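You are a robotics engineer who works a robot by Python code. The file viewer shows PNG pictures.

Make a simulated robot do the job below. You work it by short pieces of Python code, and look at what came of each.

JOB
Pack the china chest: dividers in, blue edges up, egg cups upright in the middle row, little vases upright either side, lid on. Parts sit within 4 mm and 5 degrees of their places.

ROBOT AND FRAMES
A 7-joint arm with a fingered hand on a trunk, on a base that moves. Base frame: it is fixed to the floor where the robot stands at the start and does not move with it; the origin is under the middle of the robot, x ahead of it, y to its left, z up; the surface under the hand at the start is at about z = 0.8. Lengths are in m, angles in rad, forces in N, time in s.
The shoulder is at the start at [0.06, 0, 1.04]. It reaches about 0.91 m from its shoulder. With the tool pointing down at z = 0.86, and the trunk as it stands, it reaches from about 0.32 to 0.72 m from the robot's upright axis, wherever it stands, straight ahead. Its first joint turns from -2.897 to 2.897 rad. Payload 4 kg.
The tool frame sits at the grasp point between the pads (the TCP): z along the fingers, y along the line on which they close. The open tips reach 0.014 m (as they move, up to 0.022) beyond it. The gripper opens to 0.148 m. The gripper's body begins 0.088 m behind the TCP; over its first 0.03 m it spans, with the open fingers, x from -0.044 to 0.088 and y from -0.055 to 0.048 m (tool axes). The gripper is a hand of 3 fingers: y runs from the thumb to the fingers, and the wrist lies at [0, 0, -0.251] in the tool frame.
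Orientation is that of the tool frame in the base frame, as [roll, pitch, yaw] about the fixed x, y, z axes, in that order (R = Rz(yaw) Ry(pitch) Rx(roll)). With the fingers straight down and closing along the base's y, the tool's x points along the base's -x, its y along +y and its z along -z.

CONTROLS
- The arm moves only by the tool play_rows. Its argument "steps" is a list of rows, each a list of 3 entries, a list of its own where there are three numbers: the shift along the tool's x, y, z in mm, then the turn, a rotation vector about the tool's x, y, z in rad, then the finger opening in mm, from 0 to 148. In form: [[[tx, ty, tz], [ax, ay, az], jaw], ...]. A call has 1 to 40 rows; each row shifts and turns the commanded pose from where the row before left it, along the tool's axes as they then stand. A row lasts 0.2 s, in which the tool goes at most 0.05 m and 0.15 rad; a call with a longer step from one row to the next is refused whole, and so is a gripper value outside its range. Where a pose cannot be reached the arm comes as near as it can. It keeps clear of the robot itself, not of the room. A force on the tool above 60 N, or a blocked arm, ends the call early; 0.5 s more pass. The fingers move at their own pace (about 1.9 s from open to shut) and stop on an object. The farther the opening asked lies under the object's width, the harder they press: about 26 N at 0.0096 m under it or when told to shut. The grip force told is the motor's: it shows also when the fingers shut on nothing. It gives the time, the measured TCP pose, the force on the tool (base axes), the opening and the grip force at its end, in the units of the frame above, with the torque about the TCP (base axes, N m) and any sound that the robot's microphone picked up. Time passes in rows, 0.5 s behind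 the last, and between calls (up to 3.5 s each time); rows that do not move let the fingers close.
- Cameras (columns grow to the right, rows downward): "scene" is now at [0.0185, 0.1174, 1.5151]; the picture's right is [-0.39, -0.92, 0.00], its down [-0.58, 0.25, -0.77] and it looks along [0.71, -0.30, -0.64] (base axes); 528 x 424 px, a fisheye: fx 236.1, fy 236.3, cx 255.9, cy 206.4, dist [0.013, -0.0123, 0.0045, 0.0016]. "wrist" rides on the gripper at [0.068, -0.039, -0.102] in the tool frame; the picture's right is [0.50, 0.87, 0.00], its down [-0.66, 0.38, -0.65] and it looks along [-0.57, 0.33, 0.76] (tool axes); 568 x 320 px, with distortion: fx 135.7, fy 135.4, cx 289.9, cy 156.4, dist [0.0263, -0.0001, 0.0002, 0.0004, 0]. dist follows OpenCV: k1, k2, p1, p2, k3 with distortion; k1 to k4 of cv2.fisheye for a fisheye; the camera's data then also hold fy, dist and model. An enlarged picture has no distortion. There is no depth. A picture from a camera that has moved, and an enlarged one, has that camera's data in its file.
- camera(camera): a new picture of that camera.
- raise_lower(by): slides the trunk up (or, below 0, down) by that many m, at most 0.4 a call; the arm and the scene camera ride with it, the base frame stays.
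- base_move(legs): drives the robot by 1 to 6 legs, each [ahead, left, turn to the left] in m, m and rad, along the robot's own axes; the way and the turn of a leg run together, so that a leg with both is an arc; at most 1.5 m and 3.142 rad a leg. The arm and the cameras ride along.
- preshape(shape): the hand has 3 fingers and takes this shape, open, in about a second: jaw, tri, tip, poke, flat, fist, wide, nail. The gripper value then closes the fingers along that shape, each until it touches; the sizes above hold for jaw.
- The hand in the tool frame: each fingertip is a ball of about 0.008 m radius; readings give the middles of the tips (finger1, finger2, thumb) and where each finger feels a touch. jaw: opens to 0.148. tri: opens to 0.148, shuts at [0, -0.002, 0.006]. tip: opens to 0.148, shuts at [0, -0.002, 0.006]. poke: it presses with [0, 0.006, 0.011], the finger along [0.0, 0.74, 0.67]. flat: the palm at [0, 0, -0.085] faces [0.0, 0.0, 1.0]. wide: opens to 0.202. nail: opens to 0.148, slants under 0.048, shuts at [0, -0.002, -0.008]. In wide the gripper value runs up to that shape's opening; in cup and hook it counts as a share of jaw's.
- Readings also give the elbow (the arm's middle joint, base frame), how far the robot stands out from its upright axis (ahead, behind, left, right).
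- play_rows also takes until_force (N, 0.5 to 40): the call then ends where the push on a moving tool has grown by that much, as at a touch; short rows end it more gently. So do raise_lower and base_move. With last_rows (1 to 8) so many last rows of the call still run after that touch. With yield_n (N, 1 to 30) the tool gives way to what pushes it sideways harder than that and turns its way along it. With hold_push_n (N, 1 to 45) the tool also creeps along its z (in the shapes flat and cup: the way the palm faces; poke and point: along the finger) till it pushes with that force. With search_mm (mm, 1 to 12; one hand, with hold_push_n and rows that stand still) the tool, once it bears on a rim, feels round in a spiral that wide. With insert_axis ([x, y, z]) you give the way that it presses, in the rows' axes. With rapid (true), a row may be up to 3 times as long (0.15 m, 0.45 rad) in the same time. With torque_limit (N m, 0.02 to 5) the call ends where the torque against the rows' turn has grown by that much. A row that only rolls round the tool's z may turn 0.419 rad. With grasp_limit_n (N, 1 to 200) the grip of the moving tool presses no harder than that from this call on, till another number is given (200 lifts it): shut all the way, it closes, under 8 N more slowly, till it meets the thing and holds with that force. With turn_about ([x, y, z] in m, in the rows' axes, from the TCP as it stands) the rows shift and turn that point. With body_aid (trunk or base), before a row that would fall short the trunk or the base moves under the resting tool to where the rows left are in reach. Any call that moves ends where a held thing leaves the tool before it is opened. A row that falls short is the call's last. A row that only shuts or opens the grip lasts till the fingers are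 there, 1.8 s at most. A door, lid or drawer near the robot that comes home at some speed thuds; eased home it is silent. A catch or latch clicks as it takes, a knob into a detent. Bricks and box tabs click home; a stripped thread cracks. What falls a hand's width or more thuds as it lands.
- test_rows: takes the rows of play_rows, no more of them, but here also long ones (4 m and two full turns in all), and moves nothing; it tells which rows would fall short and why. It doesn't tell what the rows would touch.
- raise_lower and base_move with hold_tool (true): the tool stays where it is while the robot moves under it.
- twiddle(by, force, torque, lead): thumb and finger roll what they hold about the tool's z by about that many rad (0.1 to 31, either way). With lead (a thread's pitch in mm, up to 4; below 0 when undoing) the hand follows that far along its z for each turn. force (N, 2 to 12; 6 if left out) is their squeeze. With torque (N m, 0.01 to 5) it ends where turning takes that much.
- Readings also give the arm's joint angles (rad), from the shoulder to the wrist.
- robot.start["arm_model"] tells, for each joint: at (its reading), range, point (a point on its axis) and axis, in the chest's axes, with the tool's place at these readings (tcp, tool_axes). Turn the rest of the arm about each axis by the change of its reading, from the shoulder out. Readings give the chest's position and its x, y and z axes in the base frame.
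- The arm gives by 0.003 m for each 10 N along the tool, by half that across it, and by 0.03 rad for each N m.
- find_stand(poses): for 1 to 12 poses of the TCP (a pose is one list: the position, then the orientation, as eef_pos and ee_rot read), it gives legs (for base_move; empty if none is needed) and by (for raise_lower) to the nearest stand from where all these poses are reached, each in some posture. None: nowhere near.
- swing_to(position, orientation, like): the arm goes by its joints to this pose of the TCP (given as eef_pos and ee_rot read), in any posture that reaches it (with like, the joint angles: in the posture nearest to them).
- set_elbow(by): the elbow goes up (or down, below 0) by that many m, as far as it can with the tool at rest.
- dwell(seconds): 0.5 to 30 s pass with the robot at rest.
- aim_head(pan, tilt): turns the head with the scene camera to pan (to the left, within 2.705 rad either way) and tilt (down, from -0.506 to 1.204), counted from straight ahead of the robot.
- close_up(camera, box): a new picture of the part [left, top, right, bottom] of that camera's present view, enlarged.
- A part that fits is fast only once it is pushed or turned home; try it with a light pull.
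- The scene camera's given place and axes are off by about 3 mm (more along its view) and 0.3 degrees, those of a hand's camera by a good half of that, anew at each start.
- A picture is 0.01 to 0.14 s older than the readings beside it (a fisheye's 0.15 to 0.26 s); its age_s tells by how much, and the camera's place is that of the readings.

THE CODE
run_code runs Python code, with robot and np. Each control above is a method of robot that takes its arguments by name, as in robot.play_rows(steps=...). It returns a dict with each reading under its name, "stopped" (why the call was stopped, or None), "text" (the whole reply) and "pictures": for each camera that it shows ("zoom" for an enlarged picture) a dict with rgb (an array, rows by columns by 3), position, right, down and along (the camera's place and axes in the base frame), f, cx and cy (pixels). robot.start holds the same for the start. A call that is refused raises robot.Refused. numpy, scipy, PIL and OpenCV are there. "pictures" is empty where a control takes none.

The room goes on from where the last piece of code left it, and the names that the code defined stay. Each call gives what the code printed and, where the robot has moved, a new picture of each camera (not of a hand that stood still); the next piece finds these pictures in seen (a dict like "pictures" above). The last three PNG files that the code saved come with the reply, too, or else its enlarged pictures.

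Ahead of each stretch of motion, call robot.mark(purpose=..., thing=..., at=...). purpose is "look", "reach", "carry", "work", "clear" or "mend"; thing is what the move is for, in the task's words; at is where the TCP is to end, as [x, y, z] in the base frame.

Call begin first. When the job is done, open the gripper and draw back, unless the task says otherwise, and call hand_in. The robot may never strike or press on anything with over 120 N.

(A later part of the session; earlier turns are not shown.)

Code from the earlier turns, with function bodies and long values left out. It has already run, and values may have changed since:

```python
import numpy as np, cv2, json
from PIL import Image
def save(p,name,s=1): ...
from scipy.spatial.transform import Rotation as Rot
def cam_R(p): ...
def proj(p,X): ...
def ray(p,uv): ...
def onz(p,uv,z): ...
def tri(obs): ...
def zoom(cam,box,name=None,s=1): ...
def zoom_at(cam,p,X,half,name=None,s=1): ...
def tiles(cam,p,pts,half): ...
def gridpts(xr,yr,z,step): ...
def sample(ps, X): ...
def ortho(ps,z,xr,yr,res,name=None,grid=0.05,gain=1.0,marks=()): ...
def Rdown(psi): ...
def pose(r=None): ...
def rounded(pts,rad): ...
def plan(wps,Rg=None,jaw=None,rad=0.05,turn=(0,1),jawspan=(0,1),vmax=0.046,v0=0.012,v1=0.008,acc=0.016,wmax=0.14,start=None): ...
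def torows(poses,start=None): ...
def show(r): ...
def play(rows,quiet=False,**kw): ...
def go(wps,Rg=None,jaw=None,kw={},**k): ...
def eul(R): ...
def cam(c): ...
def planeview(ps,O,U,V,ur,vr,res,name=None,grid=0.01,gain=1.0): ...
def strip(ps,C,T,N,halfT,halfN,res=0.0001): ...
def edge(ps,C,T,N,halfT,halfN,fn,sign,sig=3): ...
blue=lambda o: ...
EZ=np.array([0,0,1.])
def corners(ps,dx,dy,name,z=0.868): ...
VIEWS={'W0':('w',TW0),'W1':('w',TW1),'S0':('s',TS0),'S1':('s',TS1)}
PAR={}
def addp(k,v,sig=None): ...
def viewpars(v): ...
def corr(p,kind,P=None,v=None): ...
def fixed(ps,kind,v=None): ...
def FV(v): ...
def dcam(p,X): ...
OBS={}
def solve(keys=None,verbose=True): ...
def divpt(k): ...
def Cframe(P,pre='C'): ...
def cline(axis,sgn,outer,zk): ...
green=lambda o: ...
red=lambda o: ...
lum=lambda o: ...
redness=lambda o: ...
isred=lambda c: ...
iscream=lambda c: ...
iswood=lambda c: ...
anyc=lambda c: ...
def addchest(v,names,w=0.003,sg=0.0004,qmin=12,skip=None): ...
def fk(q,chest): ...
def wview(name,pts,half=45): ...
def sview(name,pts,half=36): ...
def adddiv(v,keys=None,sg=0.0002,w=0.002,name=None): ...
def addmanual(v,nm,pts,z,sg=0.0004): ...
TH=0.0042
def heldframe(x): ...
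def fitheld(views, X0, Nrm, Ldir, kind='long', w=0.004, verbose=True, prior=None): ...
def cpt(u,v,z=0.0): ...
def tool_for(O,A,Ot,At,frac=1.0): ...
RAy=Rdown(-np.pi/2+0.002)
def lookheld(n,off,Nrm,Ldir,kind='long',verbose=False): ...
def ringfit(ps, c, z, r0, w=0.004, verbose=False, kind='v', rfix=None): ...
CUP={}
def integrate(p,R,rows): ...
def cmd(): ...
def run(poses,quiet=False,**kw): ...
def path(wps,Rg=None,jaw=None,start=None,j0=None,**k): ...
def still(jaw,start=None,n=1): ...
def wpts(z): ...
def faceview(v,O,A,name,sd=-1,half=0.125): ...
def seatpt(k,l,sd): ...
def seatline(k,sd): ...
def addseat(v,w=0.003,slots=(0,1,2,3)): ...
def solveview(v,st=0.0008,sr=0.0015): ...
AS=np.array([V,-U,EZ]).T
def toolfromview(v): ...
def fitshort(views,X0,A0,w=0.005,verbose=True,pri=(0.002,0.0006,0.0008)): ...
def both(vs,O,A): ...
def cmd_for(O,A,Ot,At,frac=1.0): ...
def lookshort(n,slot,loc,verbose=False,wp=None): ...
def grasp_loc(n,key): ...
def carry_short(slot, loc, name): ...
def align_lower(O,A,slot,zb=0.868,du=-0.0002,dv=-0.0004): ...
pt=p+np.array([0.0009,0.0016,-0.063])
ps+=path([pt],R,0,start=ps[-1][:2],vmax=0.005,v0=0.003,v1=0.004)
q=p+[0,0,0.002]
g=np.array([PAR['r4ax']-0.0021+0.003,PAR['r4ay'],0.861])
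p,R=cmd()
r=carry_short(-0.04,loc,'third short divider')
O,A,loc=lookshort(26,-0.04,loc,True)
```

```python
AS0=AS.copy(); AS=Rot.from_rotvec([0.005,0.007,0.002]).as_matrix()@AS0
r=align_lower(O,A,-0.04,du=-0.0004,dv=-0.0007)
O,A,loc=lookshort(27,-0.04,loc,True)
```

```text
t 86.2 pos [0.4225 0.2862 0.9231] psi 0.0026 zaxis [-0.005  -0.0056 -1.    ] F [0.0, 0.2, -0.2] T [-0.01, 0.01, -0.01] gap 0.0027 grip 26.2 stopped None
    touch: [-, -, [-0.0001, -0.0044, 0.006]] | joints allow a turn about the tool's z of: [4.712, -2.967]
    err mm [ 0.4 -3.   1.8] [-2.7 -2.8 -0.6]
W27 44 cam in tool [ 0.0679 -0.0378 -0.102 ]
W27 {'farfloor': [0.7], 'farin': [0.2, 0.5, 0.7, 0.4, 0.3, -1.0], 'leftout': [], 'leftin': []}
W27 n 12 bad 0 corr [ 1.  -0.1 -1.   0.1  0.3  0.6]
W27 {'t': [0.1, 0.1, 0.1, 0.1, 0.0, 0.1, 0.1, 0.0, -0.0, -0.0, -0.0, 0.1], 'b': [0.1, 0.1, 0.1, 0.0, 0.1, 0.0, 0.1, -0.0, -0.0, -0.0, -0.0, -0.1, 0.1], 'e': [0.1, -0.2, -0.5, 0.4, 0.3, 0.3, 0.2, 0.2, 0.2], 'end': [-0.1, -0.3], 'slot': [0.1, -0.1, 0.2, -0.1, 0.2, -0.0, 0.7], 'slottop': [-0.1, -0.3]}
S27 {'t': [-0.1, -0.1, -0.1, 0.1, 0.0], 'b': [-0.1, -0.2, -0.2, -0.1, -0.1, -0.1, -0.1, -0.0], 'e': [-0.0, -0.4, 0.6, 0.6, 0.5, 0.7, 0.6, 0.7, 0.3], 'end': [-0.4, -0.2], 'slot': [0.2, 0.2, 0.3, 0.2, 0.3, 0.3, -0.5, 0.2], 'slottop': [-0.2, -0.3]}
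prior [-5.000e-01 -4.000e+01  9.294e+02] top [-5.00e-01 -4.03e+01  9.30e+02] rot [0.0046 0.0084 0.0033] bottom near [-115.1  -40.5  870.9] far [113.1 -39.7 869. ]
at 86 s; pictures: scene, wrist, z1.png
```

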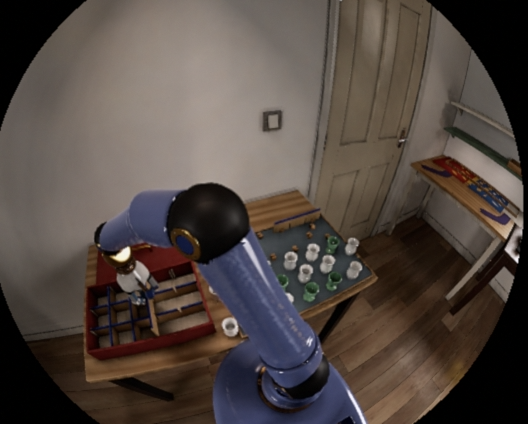

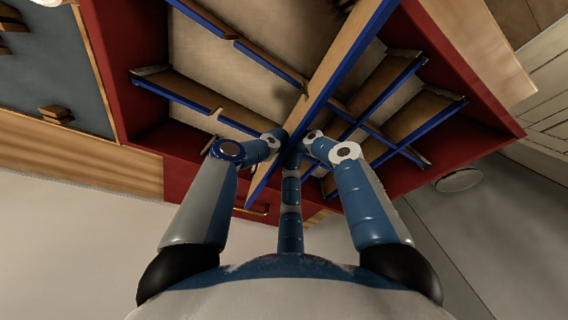

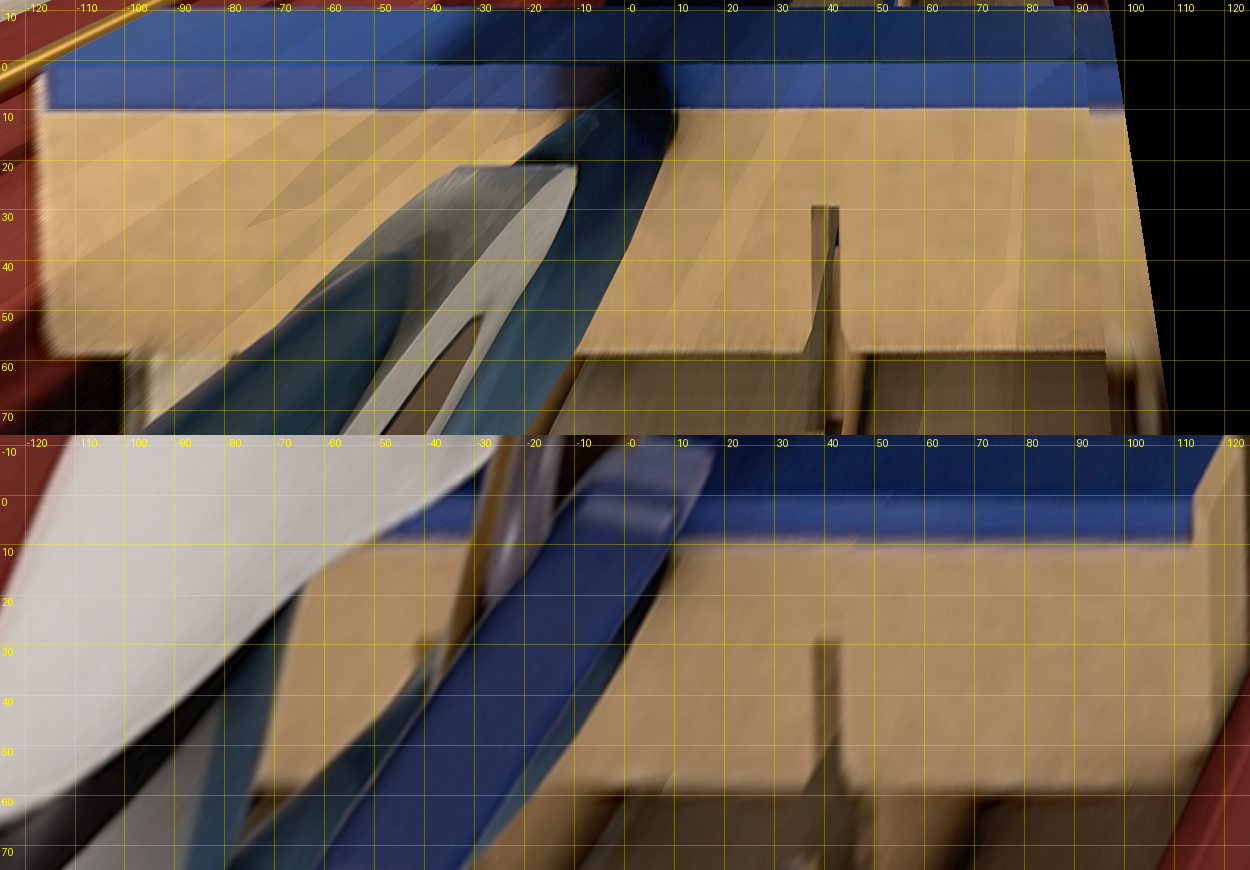

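```python
p,R=cmd()
pt=p+np.array([0.0003,0.0,-0.0648])
robot.mark(purpose='work',thing='third short divider',at=pt.tolist())
r=run(path([pt],R,0,vmax=0.005,v0=0.004,v1=0.004),until_force=12)
DONE=[0,1,2]
O,A,loc=lookshort(28,-0.04,loc,False)
g=np.array([PAR['r4bx']-0.0021+0.003,PAR['r4by'],0.861]); print(g)
for tilt in (0,0.1,0.15,0.2):
    Rt=Rot.from_rotvec([-tilt,0,0]).as_matrix()@RAy
    for dz in (0,0.04,0.08):
        t=robot.test_rows(steps=torows([(g+[0,0,dz],Rt,0)],cmd()))['text'].split('\n')[0]
        w=g+[0,0,dz]-Rt[:,2]*0.251
        print(tilt,dz,np.round(Rt[:,2],2),round(float(np.linalg.norm(w-[0.06,0,1.04])),3),t[:110])
```

```text
t 89.3 pos [0.4228 0.2878 0.8598] psi 0.0026 zaxis [-0.003  -0.0056 -1.    ] F [0.3, -0.7, 4.0] T [0.0, 0.03, 0.01] gap 0.0025 grip 26.3 stopped None
    touch: [-, -, [-0.0002, -0.0047, 0.0063]] | joints allow a turn about the tool's z of: [4.712, -2.967]
    err mm [ 0.4 -0.9  3. ] [-2.3 -4.4 -0.5]
W28 43 cam in tool [ 0.0671 -0.0374 -0.102 ]
W28 {'farfloor': [1.0, 1.2], 'farin': [1.0, 0.9, 0.8, 0.4, 1.0, -0.1], 'leftout': [1.6, 1.1], 'leftin': []}
W28 n 14 bad 0 corr [-0.7 -0.7 -0.7  0.6 -0.2  0.6]
prior [  0.9 -39.9 865.9] top [  1.2 -39.9 866.3] rot [ 0.0098  0.0059 -0.0007] bottom near [-113.2  -39.2  807. ] far [114.9 -39.4 805.7]
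[ 0.61821554 -0.34215699  0.861     ]
0 0 [ 0.  0. -1.] 0.659 every row is in reach
0 0.04 [ 0.  0. -1.] 0.664 every row is in reach
0 0.08 [ 0.  0. -1.] 0.672 would fall short: row 1 (row 1: the arm is stretched; short by 0.012 m and 0.035 rad; the last pose is in reac
0.1 0 [ 0.  -0.1 -1. ] 0.646 every row is in reach
0.1 0.04 [ 0.  -0.1 -1. ] 0.651 every row is in reach
0.1 0.08 [ 0.  -0.1 -1. ] 0.659 every row is in reach
0.15 0 [ 0.   -0.15 -0.99] 0.64 every row is in reach
0.15 0.04 [ 0.   -0.15 -0.99] 0.645 every row is in reach
0.15 0.08 [ 0.   -0.15 -0.99] 0.653 every row is in reach
0.2 0 [ 0.   -0.2  -0.98] 0.634 every row is in reach
0.2 0.04 [ 0.   -0.2  -0.98] 0.639 every row is in reach
0.2 0.08 [ 0.   -0.2  -0.98] 0.647 every row is in reach
at 89 s; pictures: scene, wrist, z1.png
```

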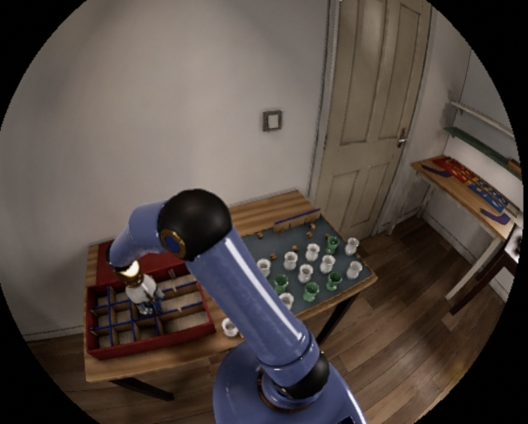

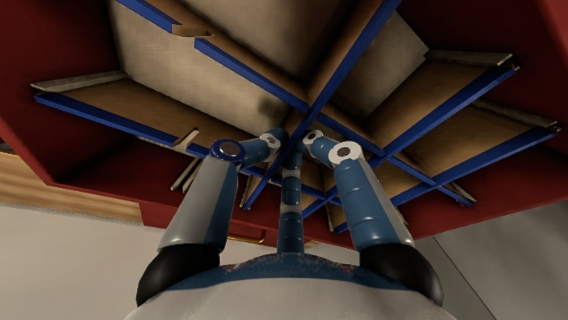

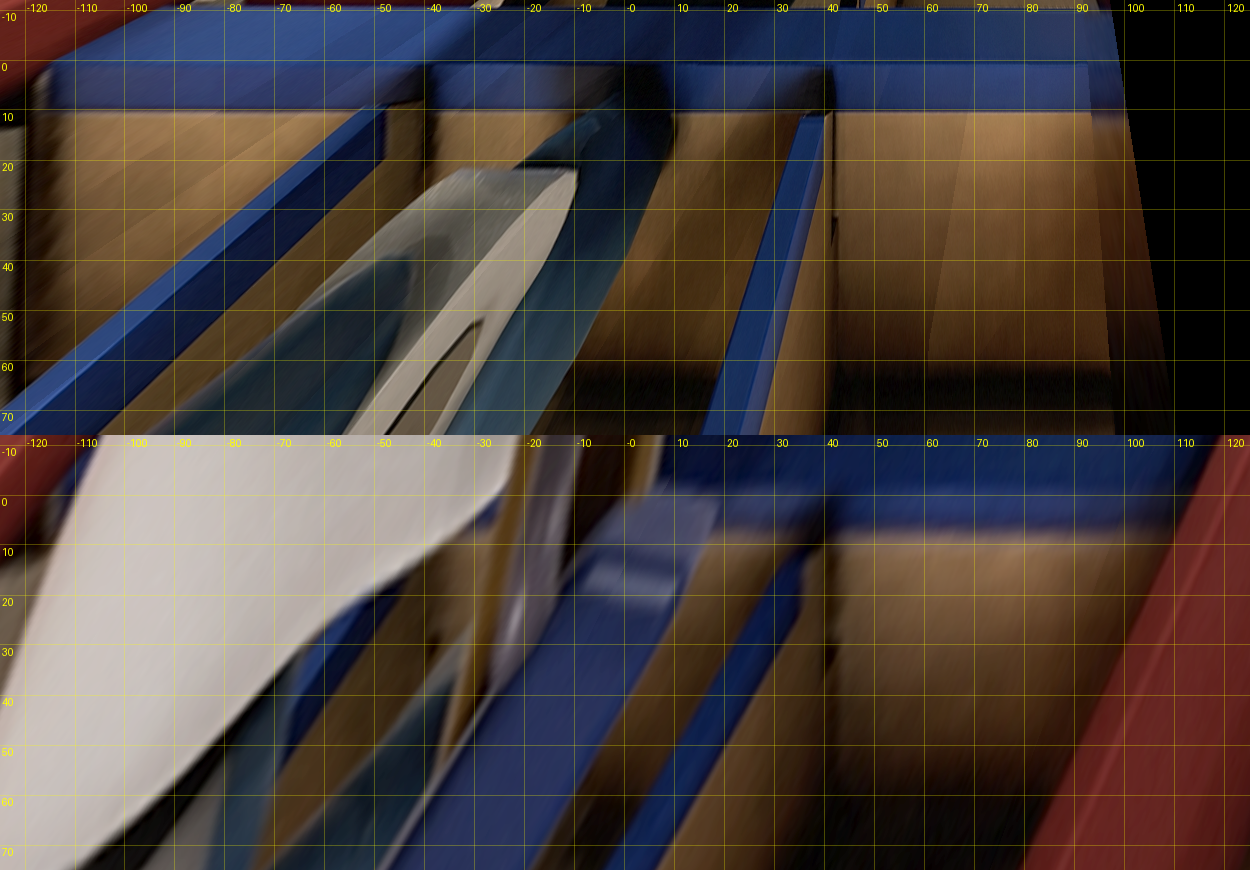

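```python
robot.mark(purpose='clear',thing='third short divider',at=[0.4228,0.2878,0.93])
p,R=cmd(); q=p+[0,0,0.002]
r=run([(q,R,0),(q,R,17)])
RT=Rot.from_rotvec([-0.15,0,0]).as_matrix()@RAy
g=np.array([PAR['r4bx']-0.0021+0.003,PAR['r4by']+0.001,0.8618])
robot.mark(purpose='reach',thing='fourth short divider',at=g.tolist())
p,R=cmd()
ps=path([[p[0],p[1],0.93],[g[0],g[1],0.918],g],RT,36,rad=[0.04,0.03],turn=(0.06,0.75),jawspan=(0.03,0.2),v0=0.008,v1=0.006,acc=0.016)
print(robot.test_rows(steps=torows(ps,cmd()))['text'].split('\n')[0])
r=run(ps)
print(g,r['fingertips'],r['joint angles'])
zoom('wrist',[190,70,390,183],'z2.png',2);
```

```text
t 90.7 pos [0.4229 0.2878 0.8598] psi 0.0046 zaxis [-0.005  -0.0056 -1.    ] F [0.2, -0.2, -0.3] T [0.01, -0.02, -0.04] gap 0.0177 grip 0.0 stopped None
    joints allow a turn about the tool's z of: [4.712, -2.967]
    err mm [ 0.5 -0.9  1. ] [-2.3 -2.4  1.5]
every row is in reach
t 95.3 pos [ 0.6177 -0.3398  0.8604] psi -1.5687 zaxis [-3.000e-04 -1.534e-01 -9.882e-01] F [0.2, -0.9, -0.5] T [0.02, 0.04, -0.03] gap 0.0367 grip 0.0 stopped None
    joints allow a turn about the tool's z of: [3.84, -2.618]
    err mm [-0.5  1.4 -1.4] [-4.   0.3  0.1]
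[ 0.61821554 -0.34115699  0.8618    ] [[0.0227, 0.0128, 0.0057], [-0.0227, 0.0134, 0.0058], [0.0001, -0.026, 0.0062]] [0.424, 1.084, -0.192, 0.787, 0.038, 1.203, -0.522]
at 95 s; pictures: scene, wrist, z2.png
```

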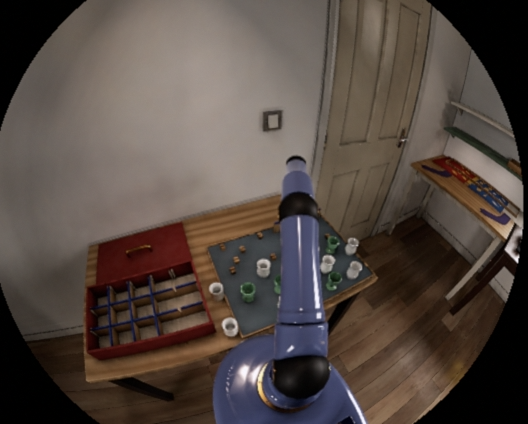

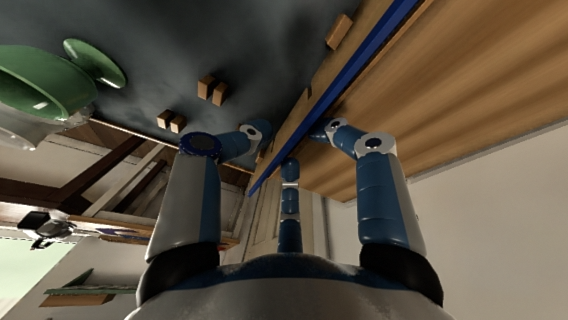

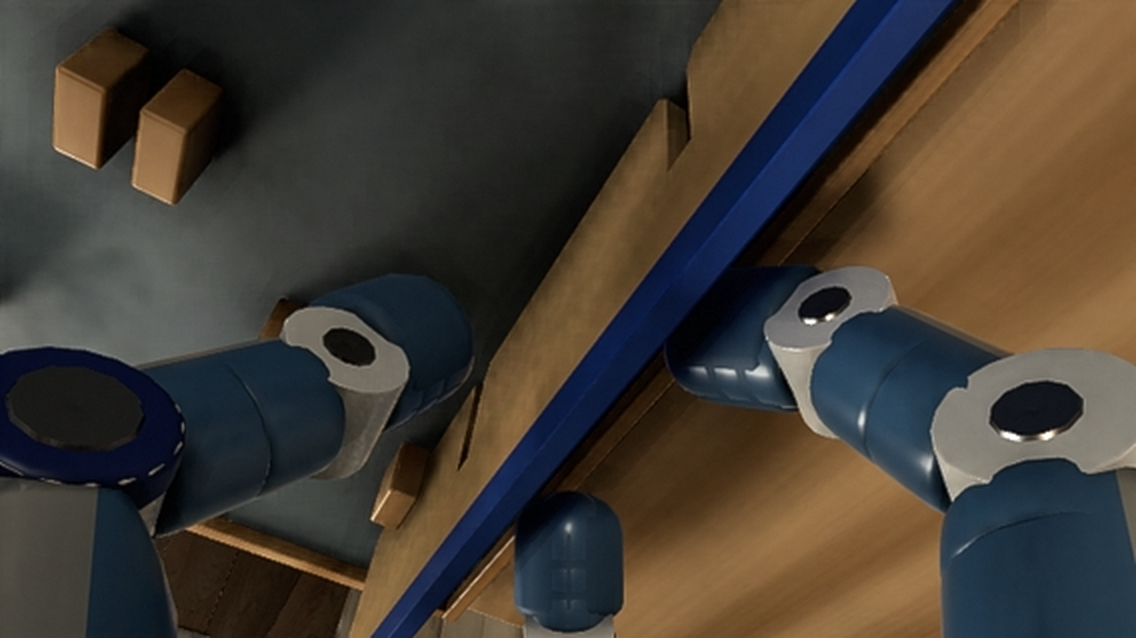

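```python
p,R=cmd(); q=p+[0,-0.0008,0.0008]
r=run([(q,R,28),(q,R,0)]); print(r['fingertips'])
loc=grasp_loc(29,'r4b')
assert r['gripper_force']>15
Rg=Rot.from_euler('z',np.pi/2).as_matrix()@RT
top=cpt(0,-0.1204,0.9465); t=top-Rg@np.array([loc[0][0],-0.0026,loc[0][2]])
robot.mark(purpose='carry',thing='fourth short divider',at=[t[0],t[1],0.86])
p,R=cmd()
ps=path([[p[0],p[1],0.925],[0.595,-0.28,0.962],[t[0]+0.01,t[1]-0.04,0.962],[t[0],t[1],0.954],t],Rg,0,rad=[0.025,0.04,0.03,0.01],turn=(0.2,0.92),v0=0.008,acc=0.012)
print(robot.test_rows(steps=torows(ps,cmd()))['text'].split('\n')[0])
r=run(ps)
loc=(np.array([loc[0][0],-0.0026,loc[0][2]-0.0005]),loc[1])
O,A,loc=lookshort(30,-0.12,loc,True)
```

```text
t 97.2 pos [ 0.6176 -0.3407  0.863 ] psi -1.5687 zaxis [-3.000e-04 -1.534e-01 -9.882e-01] F [0.1, -1.2, 1.3] T [0.01, -0.01, 0.01] gap 0.005 grip 12.5 stopped None
    touch: [-, [-0.008, -0.0021, 0.0065], [0.0003, -0.0058, 0.0069]] | joints allow a turn about the tool's z of: [3.84, -2.618]
    err mm [-0.5  1.1  0.6] [-3.4  0.2  0.1]
[[0.0097, 0.0065, 0.0065], [-0.0086, 0.0051, 0.0073], [0.0011, -0.0124, 0.0067]]
W29 15 cam in tool [ 0.0678 -0.0381 -0.1021]
in tool [-0.0018 -0.0032 -0.0027]
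Traceback (most recent call last):
  File "code57", line 4, in <module>
    assert r['gripper_force']>15
           ^^^^^^^^^^^^^^^^^^^^^
AssertionError
at 97 s; pictures: scene, wrist, 2076_zoom.png, 2077_zoom.png, 2078_zoom.png
```

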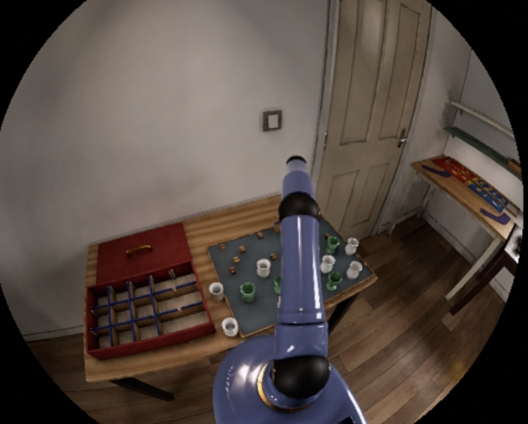

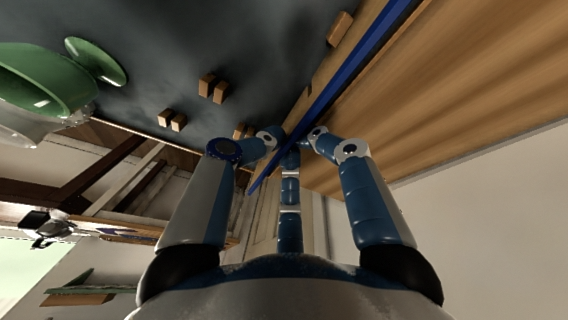

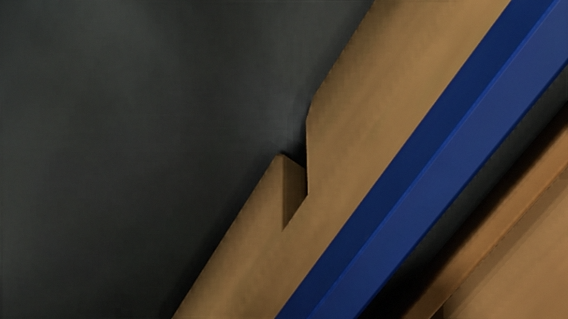

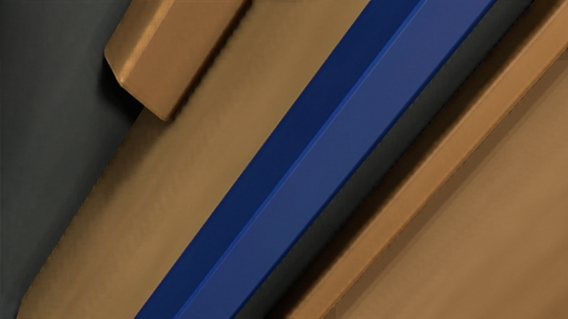

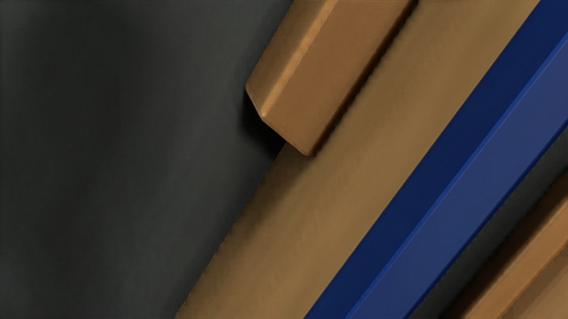

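```python
r=run(still(0,n=2)); print(r['fingertips'])
zoom('wrist',[190,70,390,183],'z2.png',2);
```

```text
t 97.8 pos [ 0.6176 -0.3405  0.8626] psi -1.5687 zaxis [-3.000e-04 -1.534e-01 -9.882e-01] F [-0.5, 0.6, -0.3] T [0.01, 0.02, -0.05] gap 0.0062 grip 26.0 stopped None
    mean force: [-0.01, -0.23, 0.21] | touch: [-, -, [-0.0005, -0.0053, 0.0043]] | joints allow a turn about the tool's z of: [3.84, -2.618]
    err mm [-0.5  1.1  0.1] [-2.9  0.2  0.1]
[[0.0063, 0.0045, 0.0037], [-0.0054, 0.0039, 0.0044], [-0.0003, -0.0096, 0.0042]]
at 98 s; pictures: scene, wrist, z2.png
```

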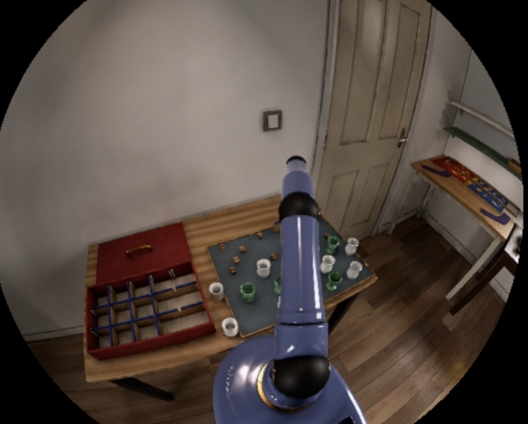

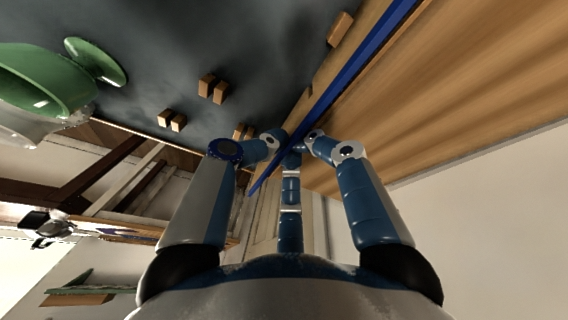

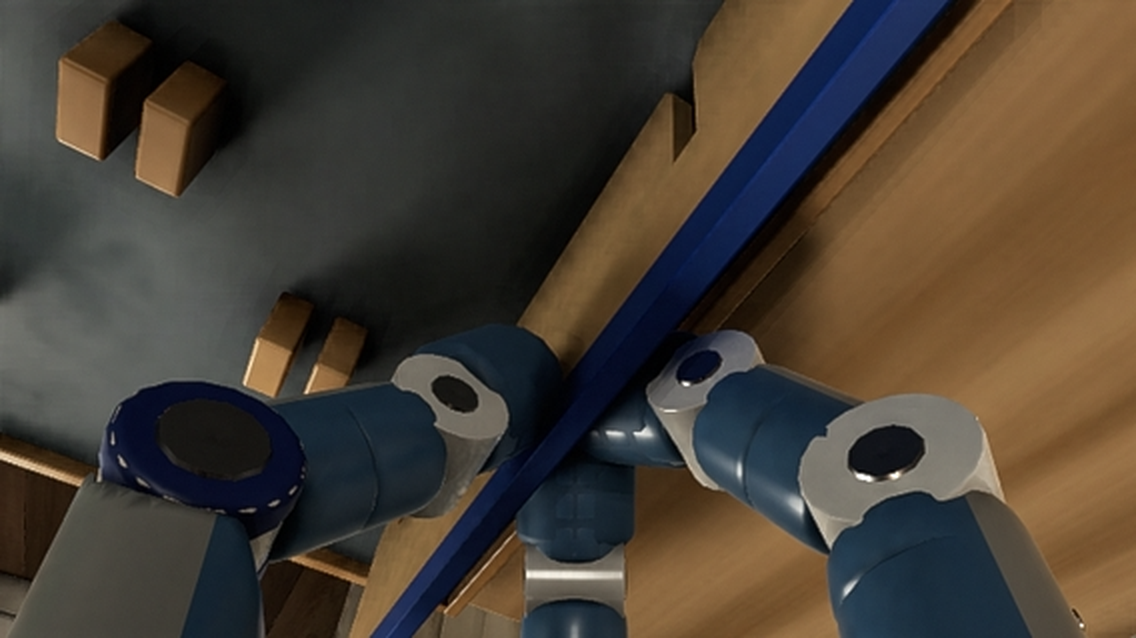

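```python
Rg=Rot.from_euler('z',np.pi/2).as_matrix()@RT
top=cpt(0,-0.1204,0.9465); t=top-Rg@np.array([loc[0][0],-0.0026,loc[0][2]])
robot.mark(purpose='carry',thing='fourth short divider',at=[t[0],t[1],0.86])
p,R=cmd()
ps=path([[p[0],p[1],0.925],[0.595,-0.28,0.962],[t[0]+0.01,t[1]-0.04,0.962],[t[0],t[1],0.954],t],Rg,0,rad=[0.025,0.04,0.03,0.01],turn=(0.2,0.92),v0=0.008,acc=0.012)
tt=robot.test_rows(steps=torows(ps,cmd()))['text'].split('\n')[0]; print(tt); assert tt.startswith('every')
r=run(ps)
loc=(np.array([loc[0][0],-0.0026,loc[0][2]-0.0005]),loc[1])
O,A,loc=lookshort(30,-0.12,loc,True)
```

```text
every row is in reach
t 102.2 pos [0.4229 0.2078 0.9447] psi 0.0045 zaxis [ 1.485e-01  1.000e-04 -9.889e-01] F [0.2, -0.4, -1.4] T [-0.05, 0.01, -0.02] gap 0.0063 grip 25.7 stopped None
    touch: [-, -, [-0.0003, -0.0048, 0.0048]] | joints allow a turn about the tool's z of: [4.014, -2.269]
    err mm [0.  0.1 1.2] [-0.3  1.   2.5]
W30 43 cam in tool [ 0.0664 -0.0383 -0.1026]
W30 {'farfloor': [], 'farin': [], 'leftout': [1.1, 1.0, 0.6, 0.5, 0.0, 0.8], 'leftin': [0.8]}
W30 n 8 bad 0 corr [ 0.7 -1.2 -1.1  0.4  0.6  0. ]
W30 {'t': [0.1, 0.1, 0.0, -0.0, -0.0, -0.1, -0.0, -0.0, -0.1, -0.1, 0.1], 'b': [-0.0, -0.0, -0.1, -0.1, -0.1, -0.1, -0.1, -0.1, -0.1, -0.1, -0.1, -0.1], 'e': [-0.7, 0.0, -0.2, -0.2, -0.1, -0.2, -0.2], 'end': [-0.0, -0.1], 'slot': [0.1, -0.1, 0.1, 0.0, 0.2, 0.1, -1.1, -1.1], 'slottop': [-0.3]}
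S30 {'t': [0.4, 0.3, 0.5, 0.3, 0.3], 'b': [0.3, 0.3, 0.3, 0.3, 0.3, 0.3, 0.4], 'e': [-0.2, 0.6, 0.4, 0.5, 0.6, 0.6, 0.6], 'end': [], 'slot': [-0.4, -0.4, -0.3, -0.2, -0.0, 1.9, 0.3, -1.3], 'slottop': [-0.1]}
prior [-3.000e-01 -1.196e+02  9.491e+02] top [  -1.3 -120.1  950.2] rot [-0.002  -0.005   0.0113] bottom near [-115.  -121.5  889.7] far [ 113.1 -118.9  890.8]
at 102 s; pictures: scene, wrist, z1.png
```

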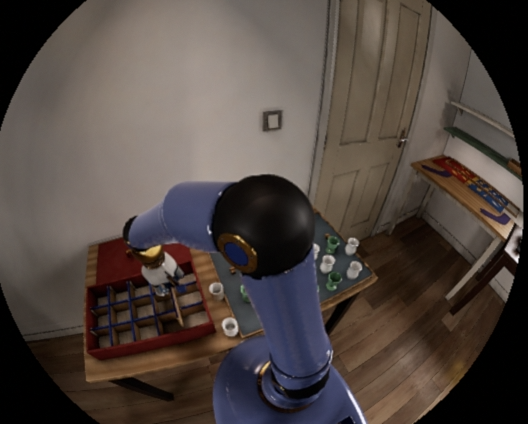

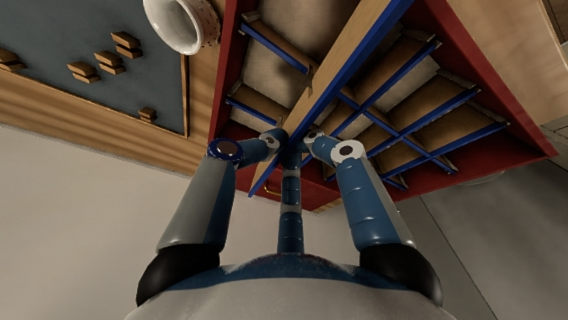

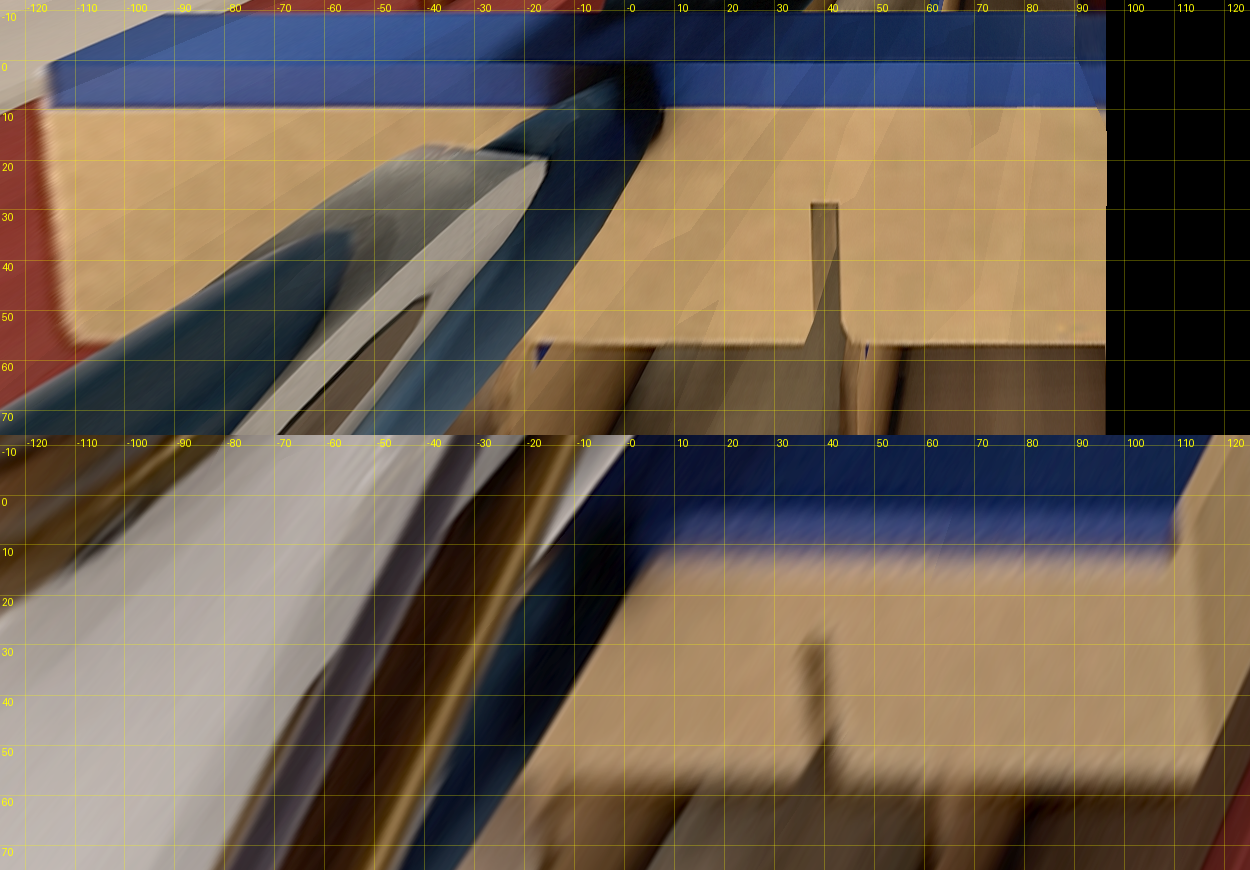

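```python
for i in range(4): addp('S%dv'%i,0.12-0.08*i-0.0002,0.0005)
def sline(i,sd):
    def f(P):
        O,U,V=Cframe(P); return O+V*(P['S%dv'%i]+sd*TH/2)+EZ*P['Lz'],U
    return f
SL={(i,sd):sline(i,sd) for i in range(4) for sd in (1,-1)}; LL={(k,sd):seatline(k,sd) for k in ('LF','LN') for sd in (1,-1)}
def isblue(c): return c[2]>1.7*c[0] and c[2]>1.45*c[1] and c[2]>35
def addlines(v,shorts=None,w=0.003,maxd=0.36):
    ps=FV(v); o=ps[0]['position']; O,U,V=Cframe(PAR); rep={}; sg=0.0003 if VIEWS[v][0]=='w' else 0.0004
    for k in [k for k in OBS if k[0]==v and k[1]=='gl']: del OBS[k]
    items=[(k,LL,U,[a+b for a in (-0.16,-0.08,0,0.08,0.16) for b in (-0.02,0.02)]) for k in ('LF','LN')]+[(i,SL,V,[a+b for a in (-0.08,0,0.08) for b in (-0.02,0.02)]) for i in (DONE if shorts is None else shorts)]
    for k,D,Nn,ss in items:
        A_,T=D[(k,1)](PAR); sd=1 if (A_-o)@Nn>0 else -1; fn=D[(k,sd)]; A_,T=fn(PAR); N=Nn*sd; rep[k]=[]
        for s in ss:
            C=A_+T*s
            if VIEWS[v][0]=='w' and np.linalg.norm(C-o)>maxd: continue
            e,q=edge(ps,C,T,N,0.004,w,blue,-1)
            if e is None or q<30: continue
            ns,oo=strip(ps,C+N*e,T,N,0.004,0.0025)
            if ns is None or not isblue(oo[:8].mean(0)) or oo[-8:].mean(0)[2]>oo[-8:].mean(0)[0]+4: continue
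            OBS[(v,'gl',k,round(s,3))]=(v,dcam(ps[0],C+N*e),fn,'l',sg); rep[k].append(round(e*sd*1000,1))
    return rep
print(addlines('W30')); solveview('W30')
pv,Rv=toolfromview('W30')
O,A=fitshort(['W30','S30'],pv+Rv@loc[0],Rv@loc[1]); loc=(Rv.T@(O-pv),Rv.T@A)
both(['W30','S30'],O,A)
```

```text
{'LF': [0.6, 0.5, 0.7], 'LN': [0.1, 0.2, 0.2, 0.1, 0.2, 0.3, 0.4, 0.3], 0: [0.0, 0.0, -0.2], 1: [-0.3, -0.2, -0.3, 0.7], 2: [0.6, 0.7, 0.6, 0.9]}
W30 n 30 bad 0 corr [ 0.5 -1.5 -0.9  0.7  2.   0.6]
W30 {'t': [0.0, 0.0, 0.0, -0.0, -0.0, -0.0, 0.1, 0.1, 0.1, 0.0, 0.2], 'b': [-0.1, -0.1, -0.1, -0.2, -0.2, -0.1, -0.1, -0.0, -0.0, -0.0, -0.0, -0.0], 'e': [-0.1, -0.3, -0.3, -0.2, -0.3, -0.2], 'end': [0.0, -0.0], 'slot': [0.1, -0.1, 0.1, -0.0, 0.2, 0.1, -1.0, -1.0], 'slottop': [-0.3, 1.4]}
S30 {'t': [0.2, 0.1, 0.2, 0.1, 0.1], 'b': [0.1, 0.1, 0.1, 0.1, 0.1, 0.1, 0.2], 'e': [-0.2, 0.5, 0.4, 0.2, 0.2, 0.6, 0.4, 0.4, 0.3], 'end': [], 'slot': [-0.1, -0.2, -2.0, -0.1, 0.0, 0.2, 2.0, 0.4, -1.2], 'slottop': [-0.3]}
prior [  -1.3 -120.2  949.9] top [  -1.5 -120.3  950.3] rot [-0.0027 -0.0014  0.0118] bottom near [-115.4 -121.8  890.2] far [ 112.7 -119.1  890.5]
at 102 s; pictures: z1.png
```

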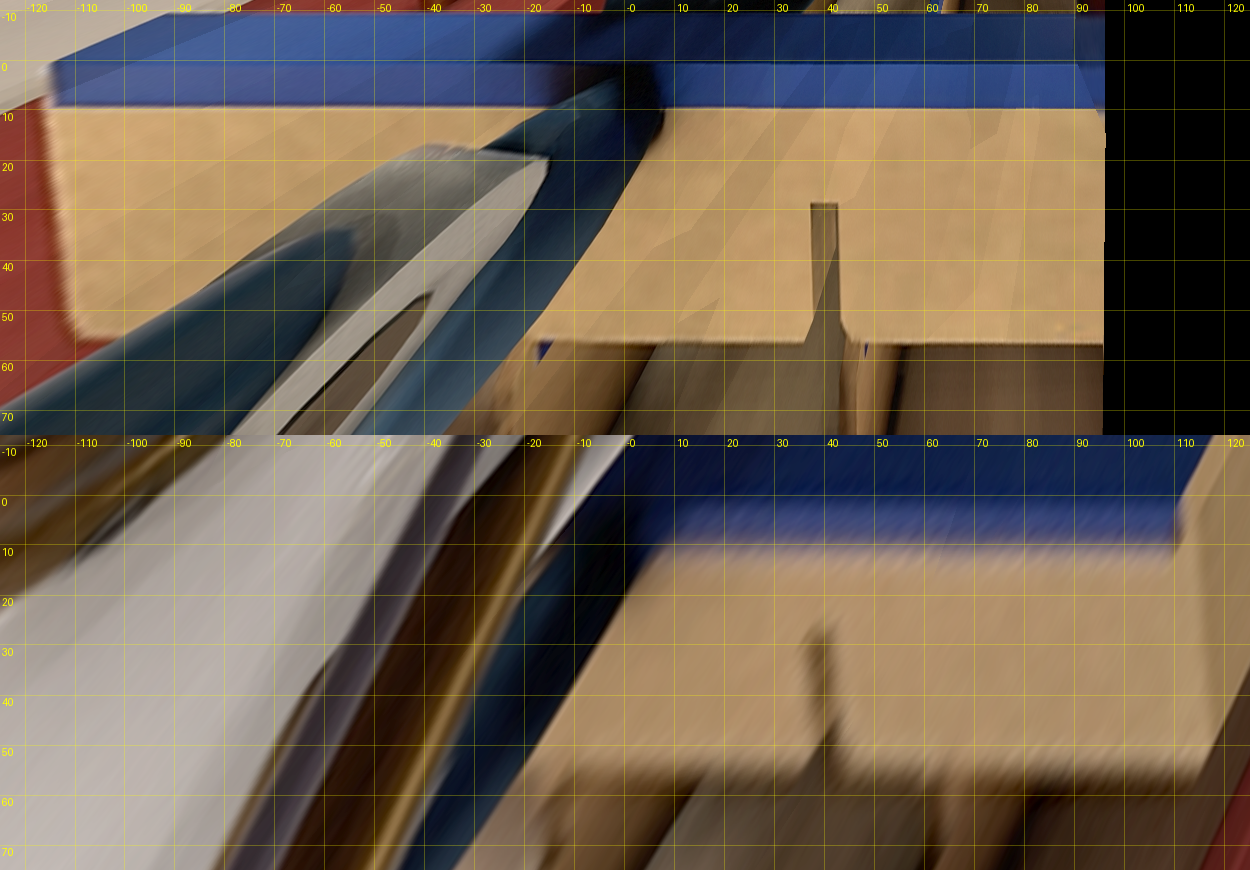

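```python
AS=Rot.from_rotvec([-0.003,0.004,0.002]).as_matrix()@AS0
r=align_lower(O,A,-0.12,du=-0.0005,dv=-0.0006)
def lookshort(n,slot,loc,verbose=False,wp=None):
    y=cpt(0,slot)[1]
    v=wview('W%d'%n,gridpts((0.34,0.56),(y-0.09,y+0.18),0.86,0.045)+wpts(0))
    s=sview('S%d'%n,gridpts((0.3,0.56),(max(0.15,y-0.12),min(0.54,y+0.12)),0.88,0.08))
    free=[i for i in range(4) if i not in DONE]
    addseat('W%d'%n,slots=free); addlines('W%d'%n); solveview('W%d'%n)
    pv,Rv=toolfromview('W%d'%n)
    O,A=fitshort(['W%d'%n,'S%d'%n],pv+Rv@loc[0],Rv@loc[1],verbose=verbose)
    both(['W%d'%n,'S%d'%n],O,A)
    return O,A,(Rv.T@(O-pv),Rv.T@A)
O,A,loc=lookshort(31,-0.12,loc,True)
zoom_at('scene',seen['scene'],cpt(0,-0.12,0.88),28,'z2.png',1.6);
```

```text
t 104.2 pos [0.4244 0.2065 0.9222] psi -0.0047 zaxis [ 0.1465 -0.0013 -0.9892] F [0.1, -0.1, -1.1] T [0.0, -0.04, -0.01] gap 0.0063 grip 26.3 stopped None
    touch: [-, -, [-0.0003, -0.0053, 0.0047]] | joints allow a turn about the tool's z of: [4.887, -2.967]
    err mm [ 0.6 -0.9  0.8] [ 0.1 -2.2  2.3]
W31 55 cam in tool [ 0.0675 -0.0387 -0.1024]
W31 n 26 bad 1 corr [ 0.9 -0.7 -0.4  0.5  1.6  0.3]
W31 {'t': [0.1, -0.0, 0.0, 0.0, 0.0, 0.0, 0.1, 0.1, 0.1, 0.1, 0.2], 'b': [-0.1, -0.1, -0.0, -0.0, -0.0, -0.0, 0.1, 0.1, 0.0, 0.1, 0.1, 0.0], 'e': [-0.5, 0.2, 0.2, 0.2, 0.1, 0.2], 'end': [0.0, -0.2], 'slot': [0.1, -0.1, 0.1, 0.0, 0.2, 0.1, -1.2, -1.2], 'slottop': [-0.1, -1.3]}
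S31 {'t': [-0.1, -0.1, -0.1, -0.1, -0.2], 'b': [-0.2, -0.2, -0.1, -0.1, -0.1, -0.1, -0.1], 'e': [-0.6, 0.3, 0.2, 0.2, 0.4, 0.4, 0.4, 0.3], 'end': [-1.4], 'slot': [0.2, 0.1, 0.3, 0.2, 0.3, 0.4, -0.1, 1.3, -1.8, 1.6], 'slottop': [-0.5]}
prior [-2.000e-01 -1.212e+02  9.278e+02] top [ 2.000e-01 -1.212e+02  9.278e+02] rot [0.0047 0.0003 0.003 ] bottom near [-113.9 -121.3  867.9] far [ 114.3 -120.6  867.8]
at 104 s; pictures: scene, wrist, z1.png, z2.png
```

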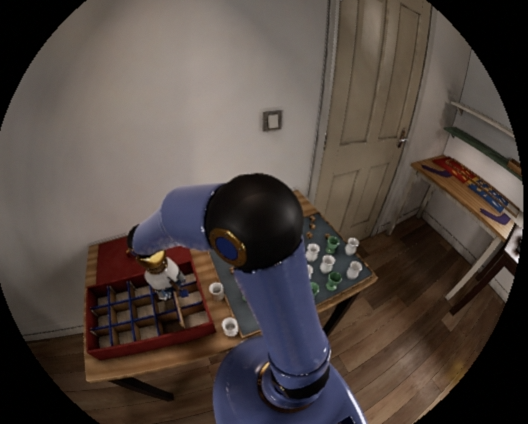

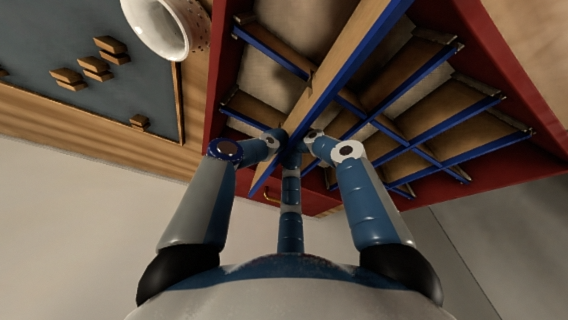

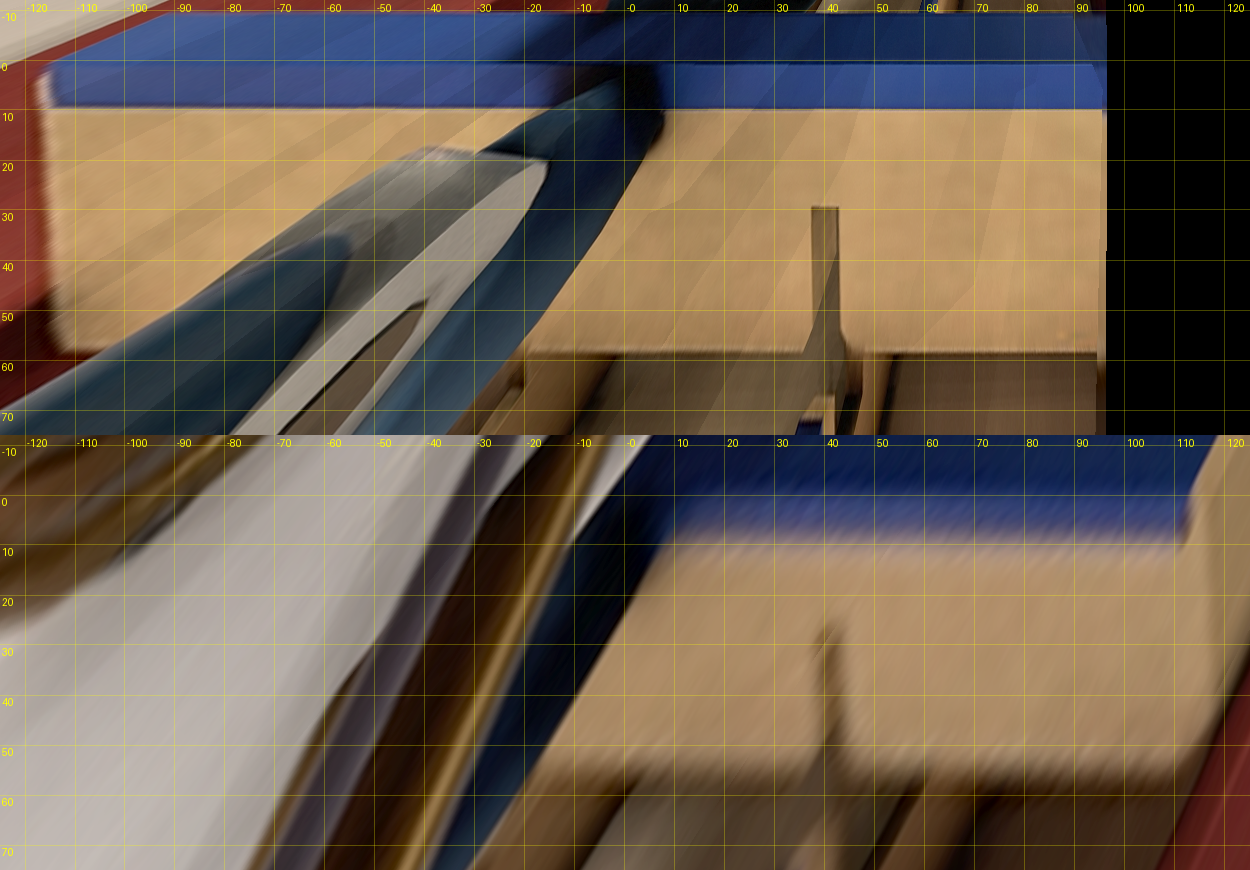

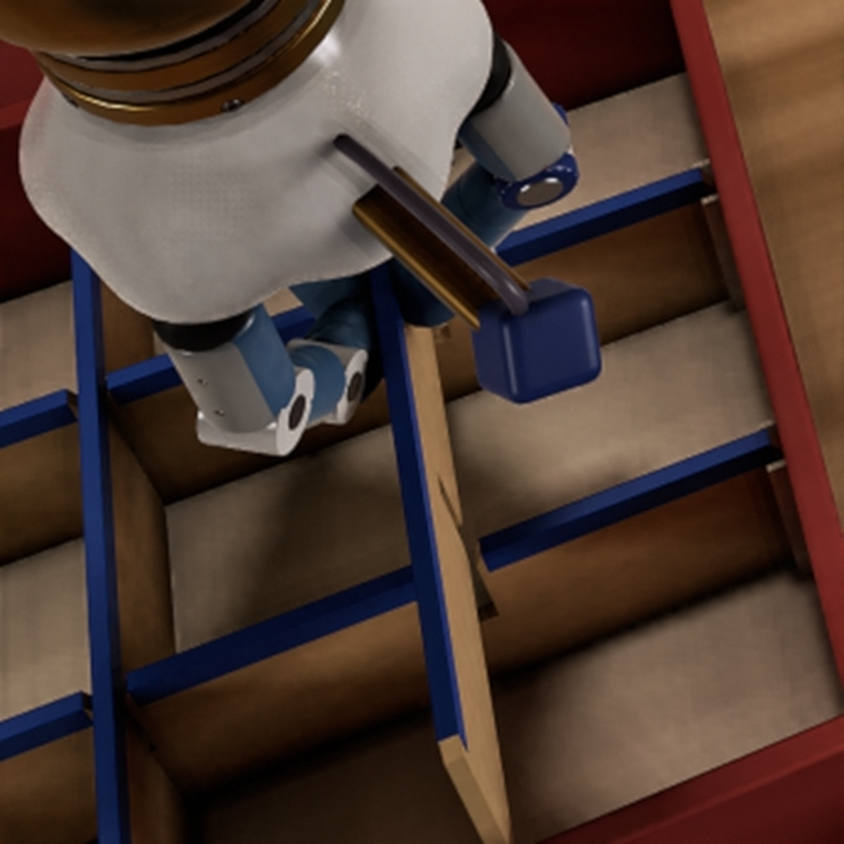

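```python
p,R=cmd()
pt=p+np.array([0.0,0.0006,-0.0632])
robot.mark(purpose='work',thing='fourth short divider',at=pt.tolist())
r=run(path([[pt[0],pt[1],p[2]-0.002],pt],R,0,rad=0.002,vmax=0.005,v0=0.004,v1=0.004),until_force=12)
DONE=[0,1,2,3]
O,A,loc=lookshort(32,-0.12,loc,False)
# side profiles of a vase and an egg cup from earlier close pictures
def profile(v,k,name=None):
    ps=FV(v); c=CUP[k].copy(); d=c-ps[0]['position']; d[2]=0; d/=np.linalg.norm(d); T=np.cross(d,EZ)
    return planeview(ps,[c[0],c[1],0],T,-EZ,(-0.035,0.035),(-0.895,-0.785),0.00015,name,0.005,1.2)
ims=[profile('W2','v6'),profile('W3','e5'),profile('W2','v5'),profile('W1','e4')]
im=Image.new('RGB',(ims[0].width*3,ims[0].height))
for i,a in enumerate(ims[:3]): im.paste(a,(i*a.width,0))
im.save('z2.png')
```

```text
t 107.2 pos [0.4236 0.2077 0.8615] psi -0.0044 zaxis [ 1.485e-01  9.000e-04 -9.889e-01] F [0.6, 2.5, 1.6] T [0.04, 0.05, -0.03] gap 0.0062 grip 26.4 stopped None
    touch: [-, -, [0.0002, -0.0048, 0.0046]] | joints allow a turn about the tool's z of: [4.887, -2.967]
    err mm [-0.3 -0.2  3.2] [ 2.2 -3.9  2.3]
W32 55 cam in tool [ 0.0681 -0.0387 -0.1001]
W32 n 21 bad 0 corr [ 0.1  0.2 -0.5 -1.   0.8 -1.7]
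prior [-1.000e-01 -1.204e+02  8.656e+02] top [   1.4 -120.3  866.2] rot [0.0138 0.0074 0.0025] bottom near [-113.1 -119.7  807.1] far [ 115.  -119.1  805.4]
at 107 s; pictures: scene, wrist, z1.png, z2.png
```

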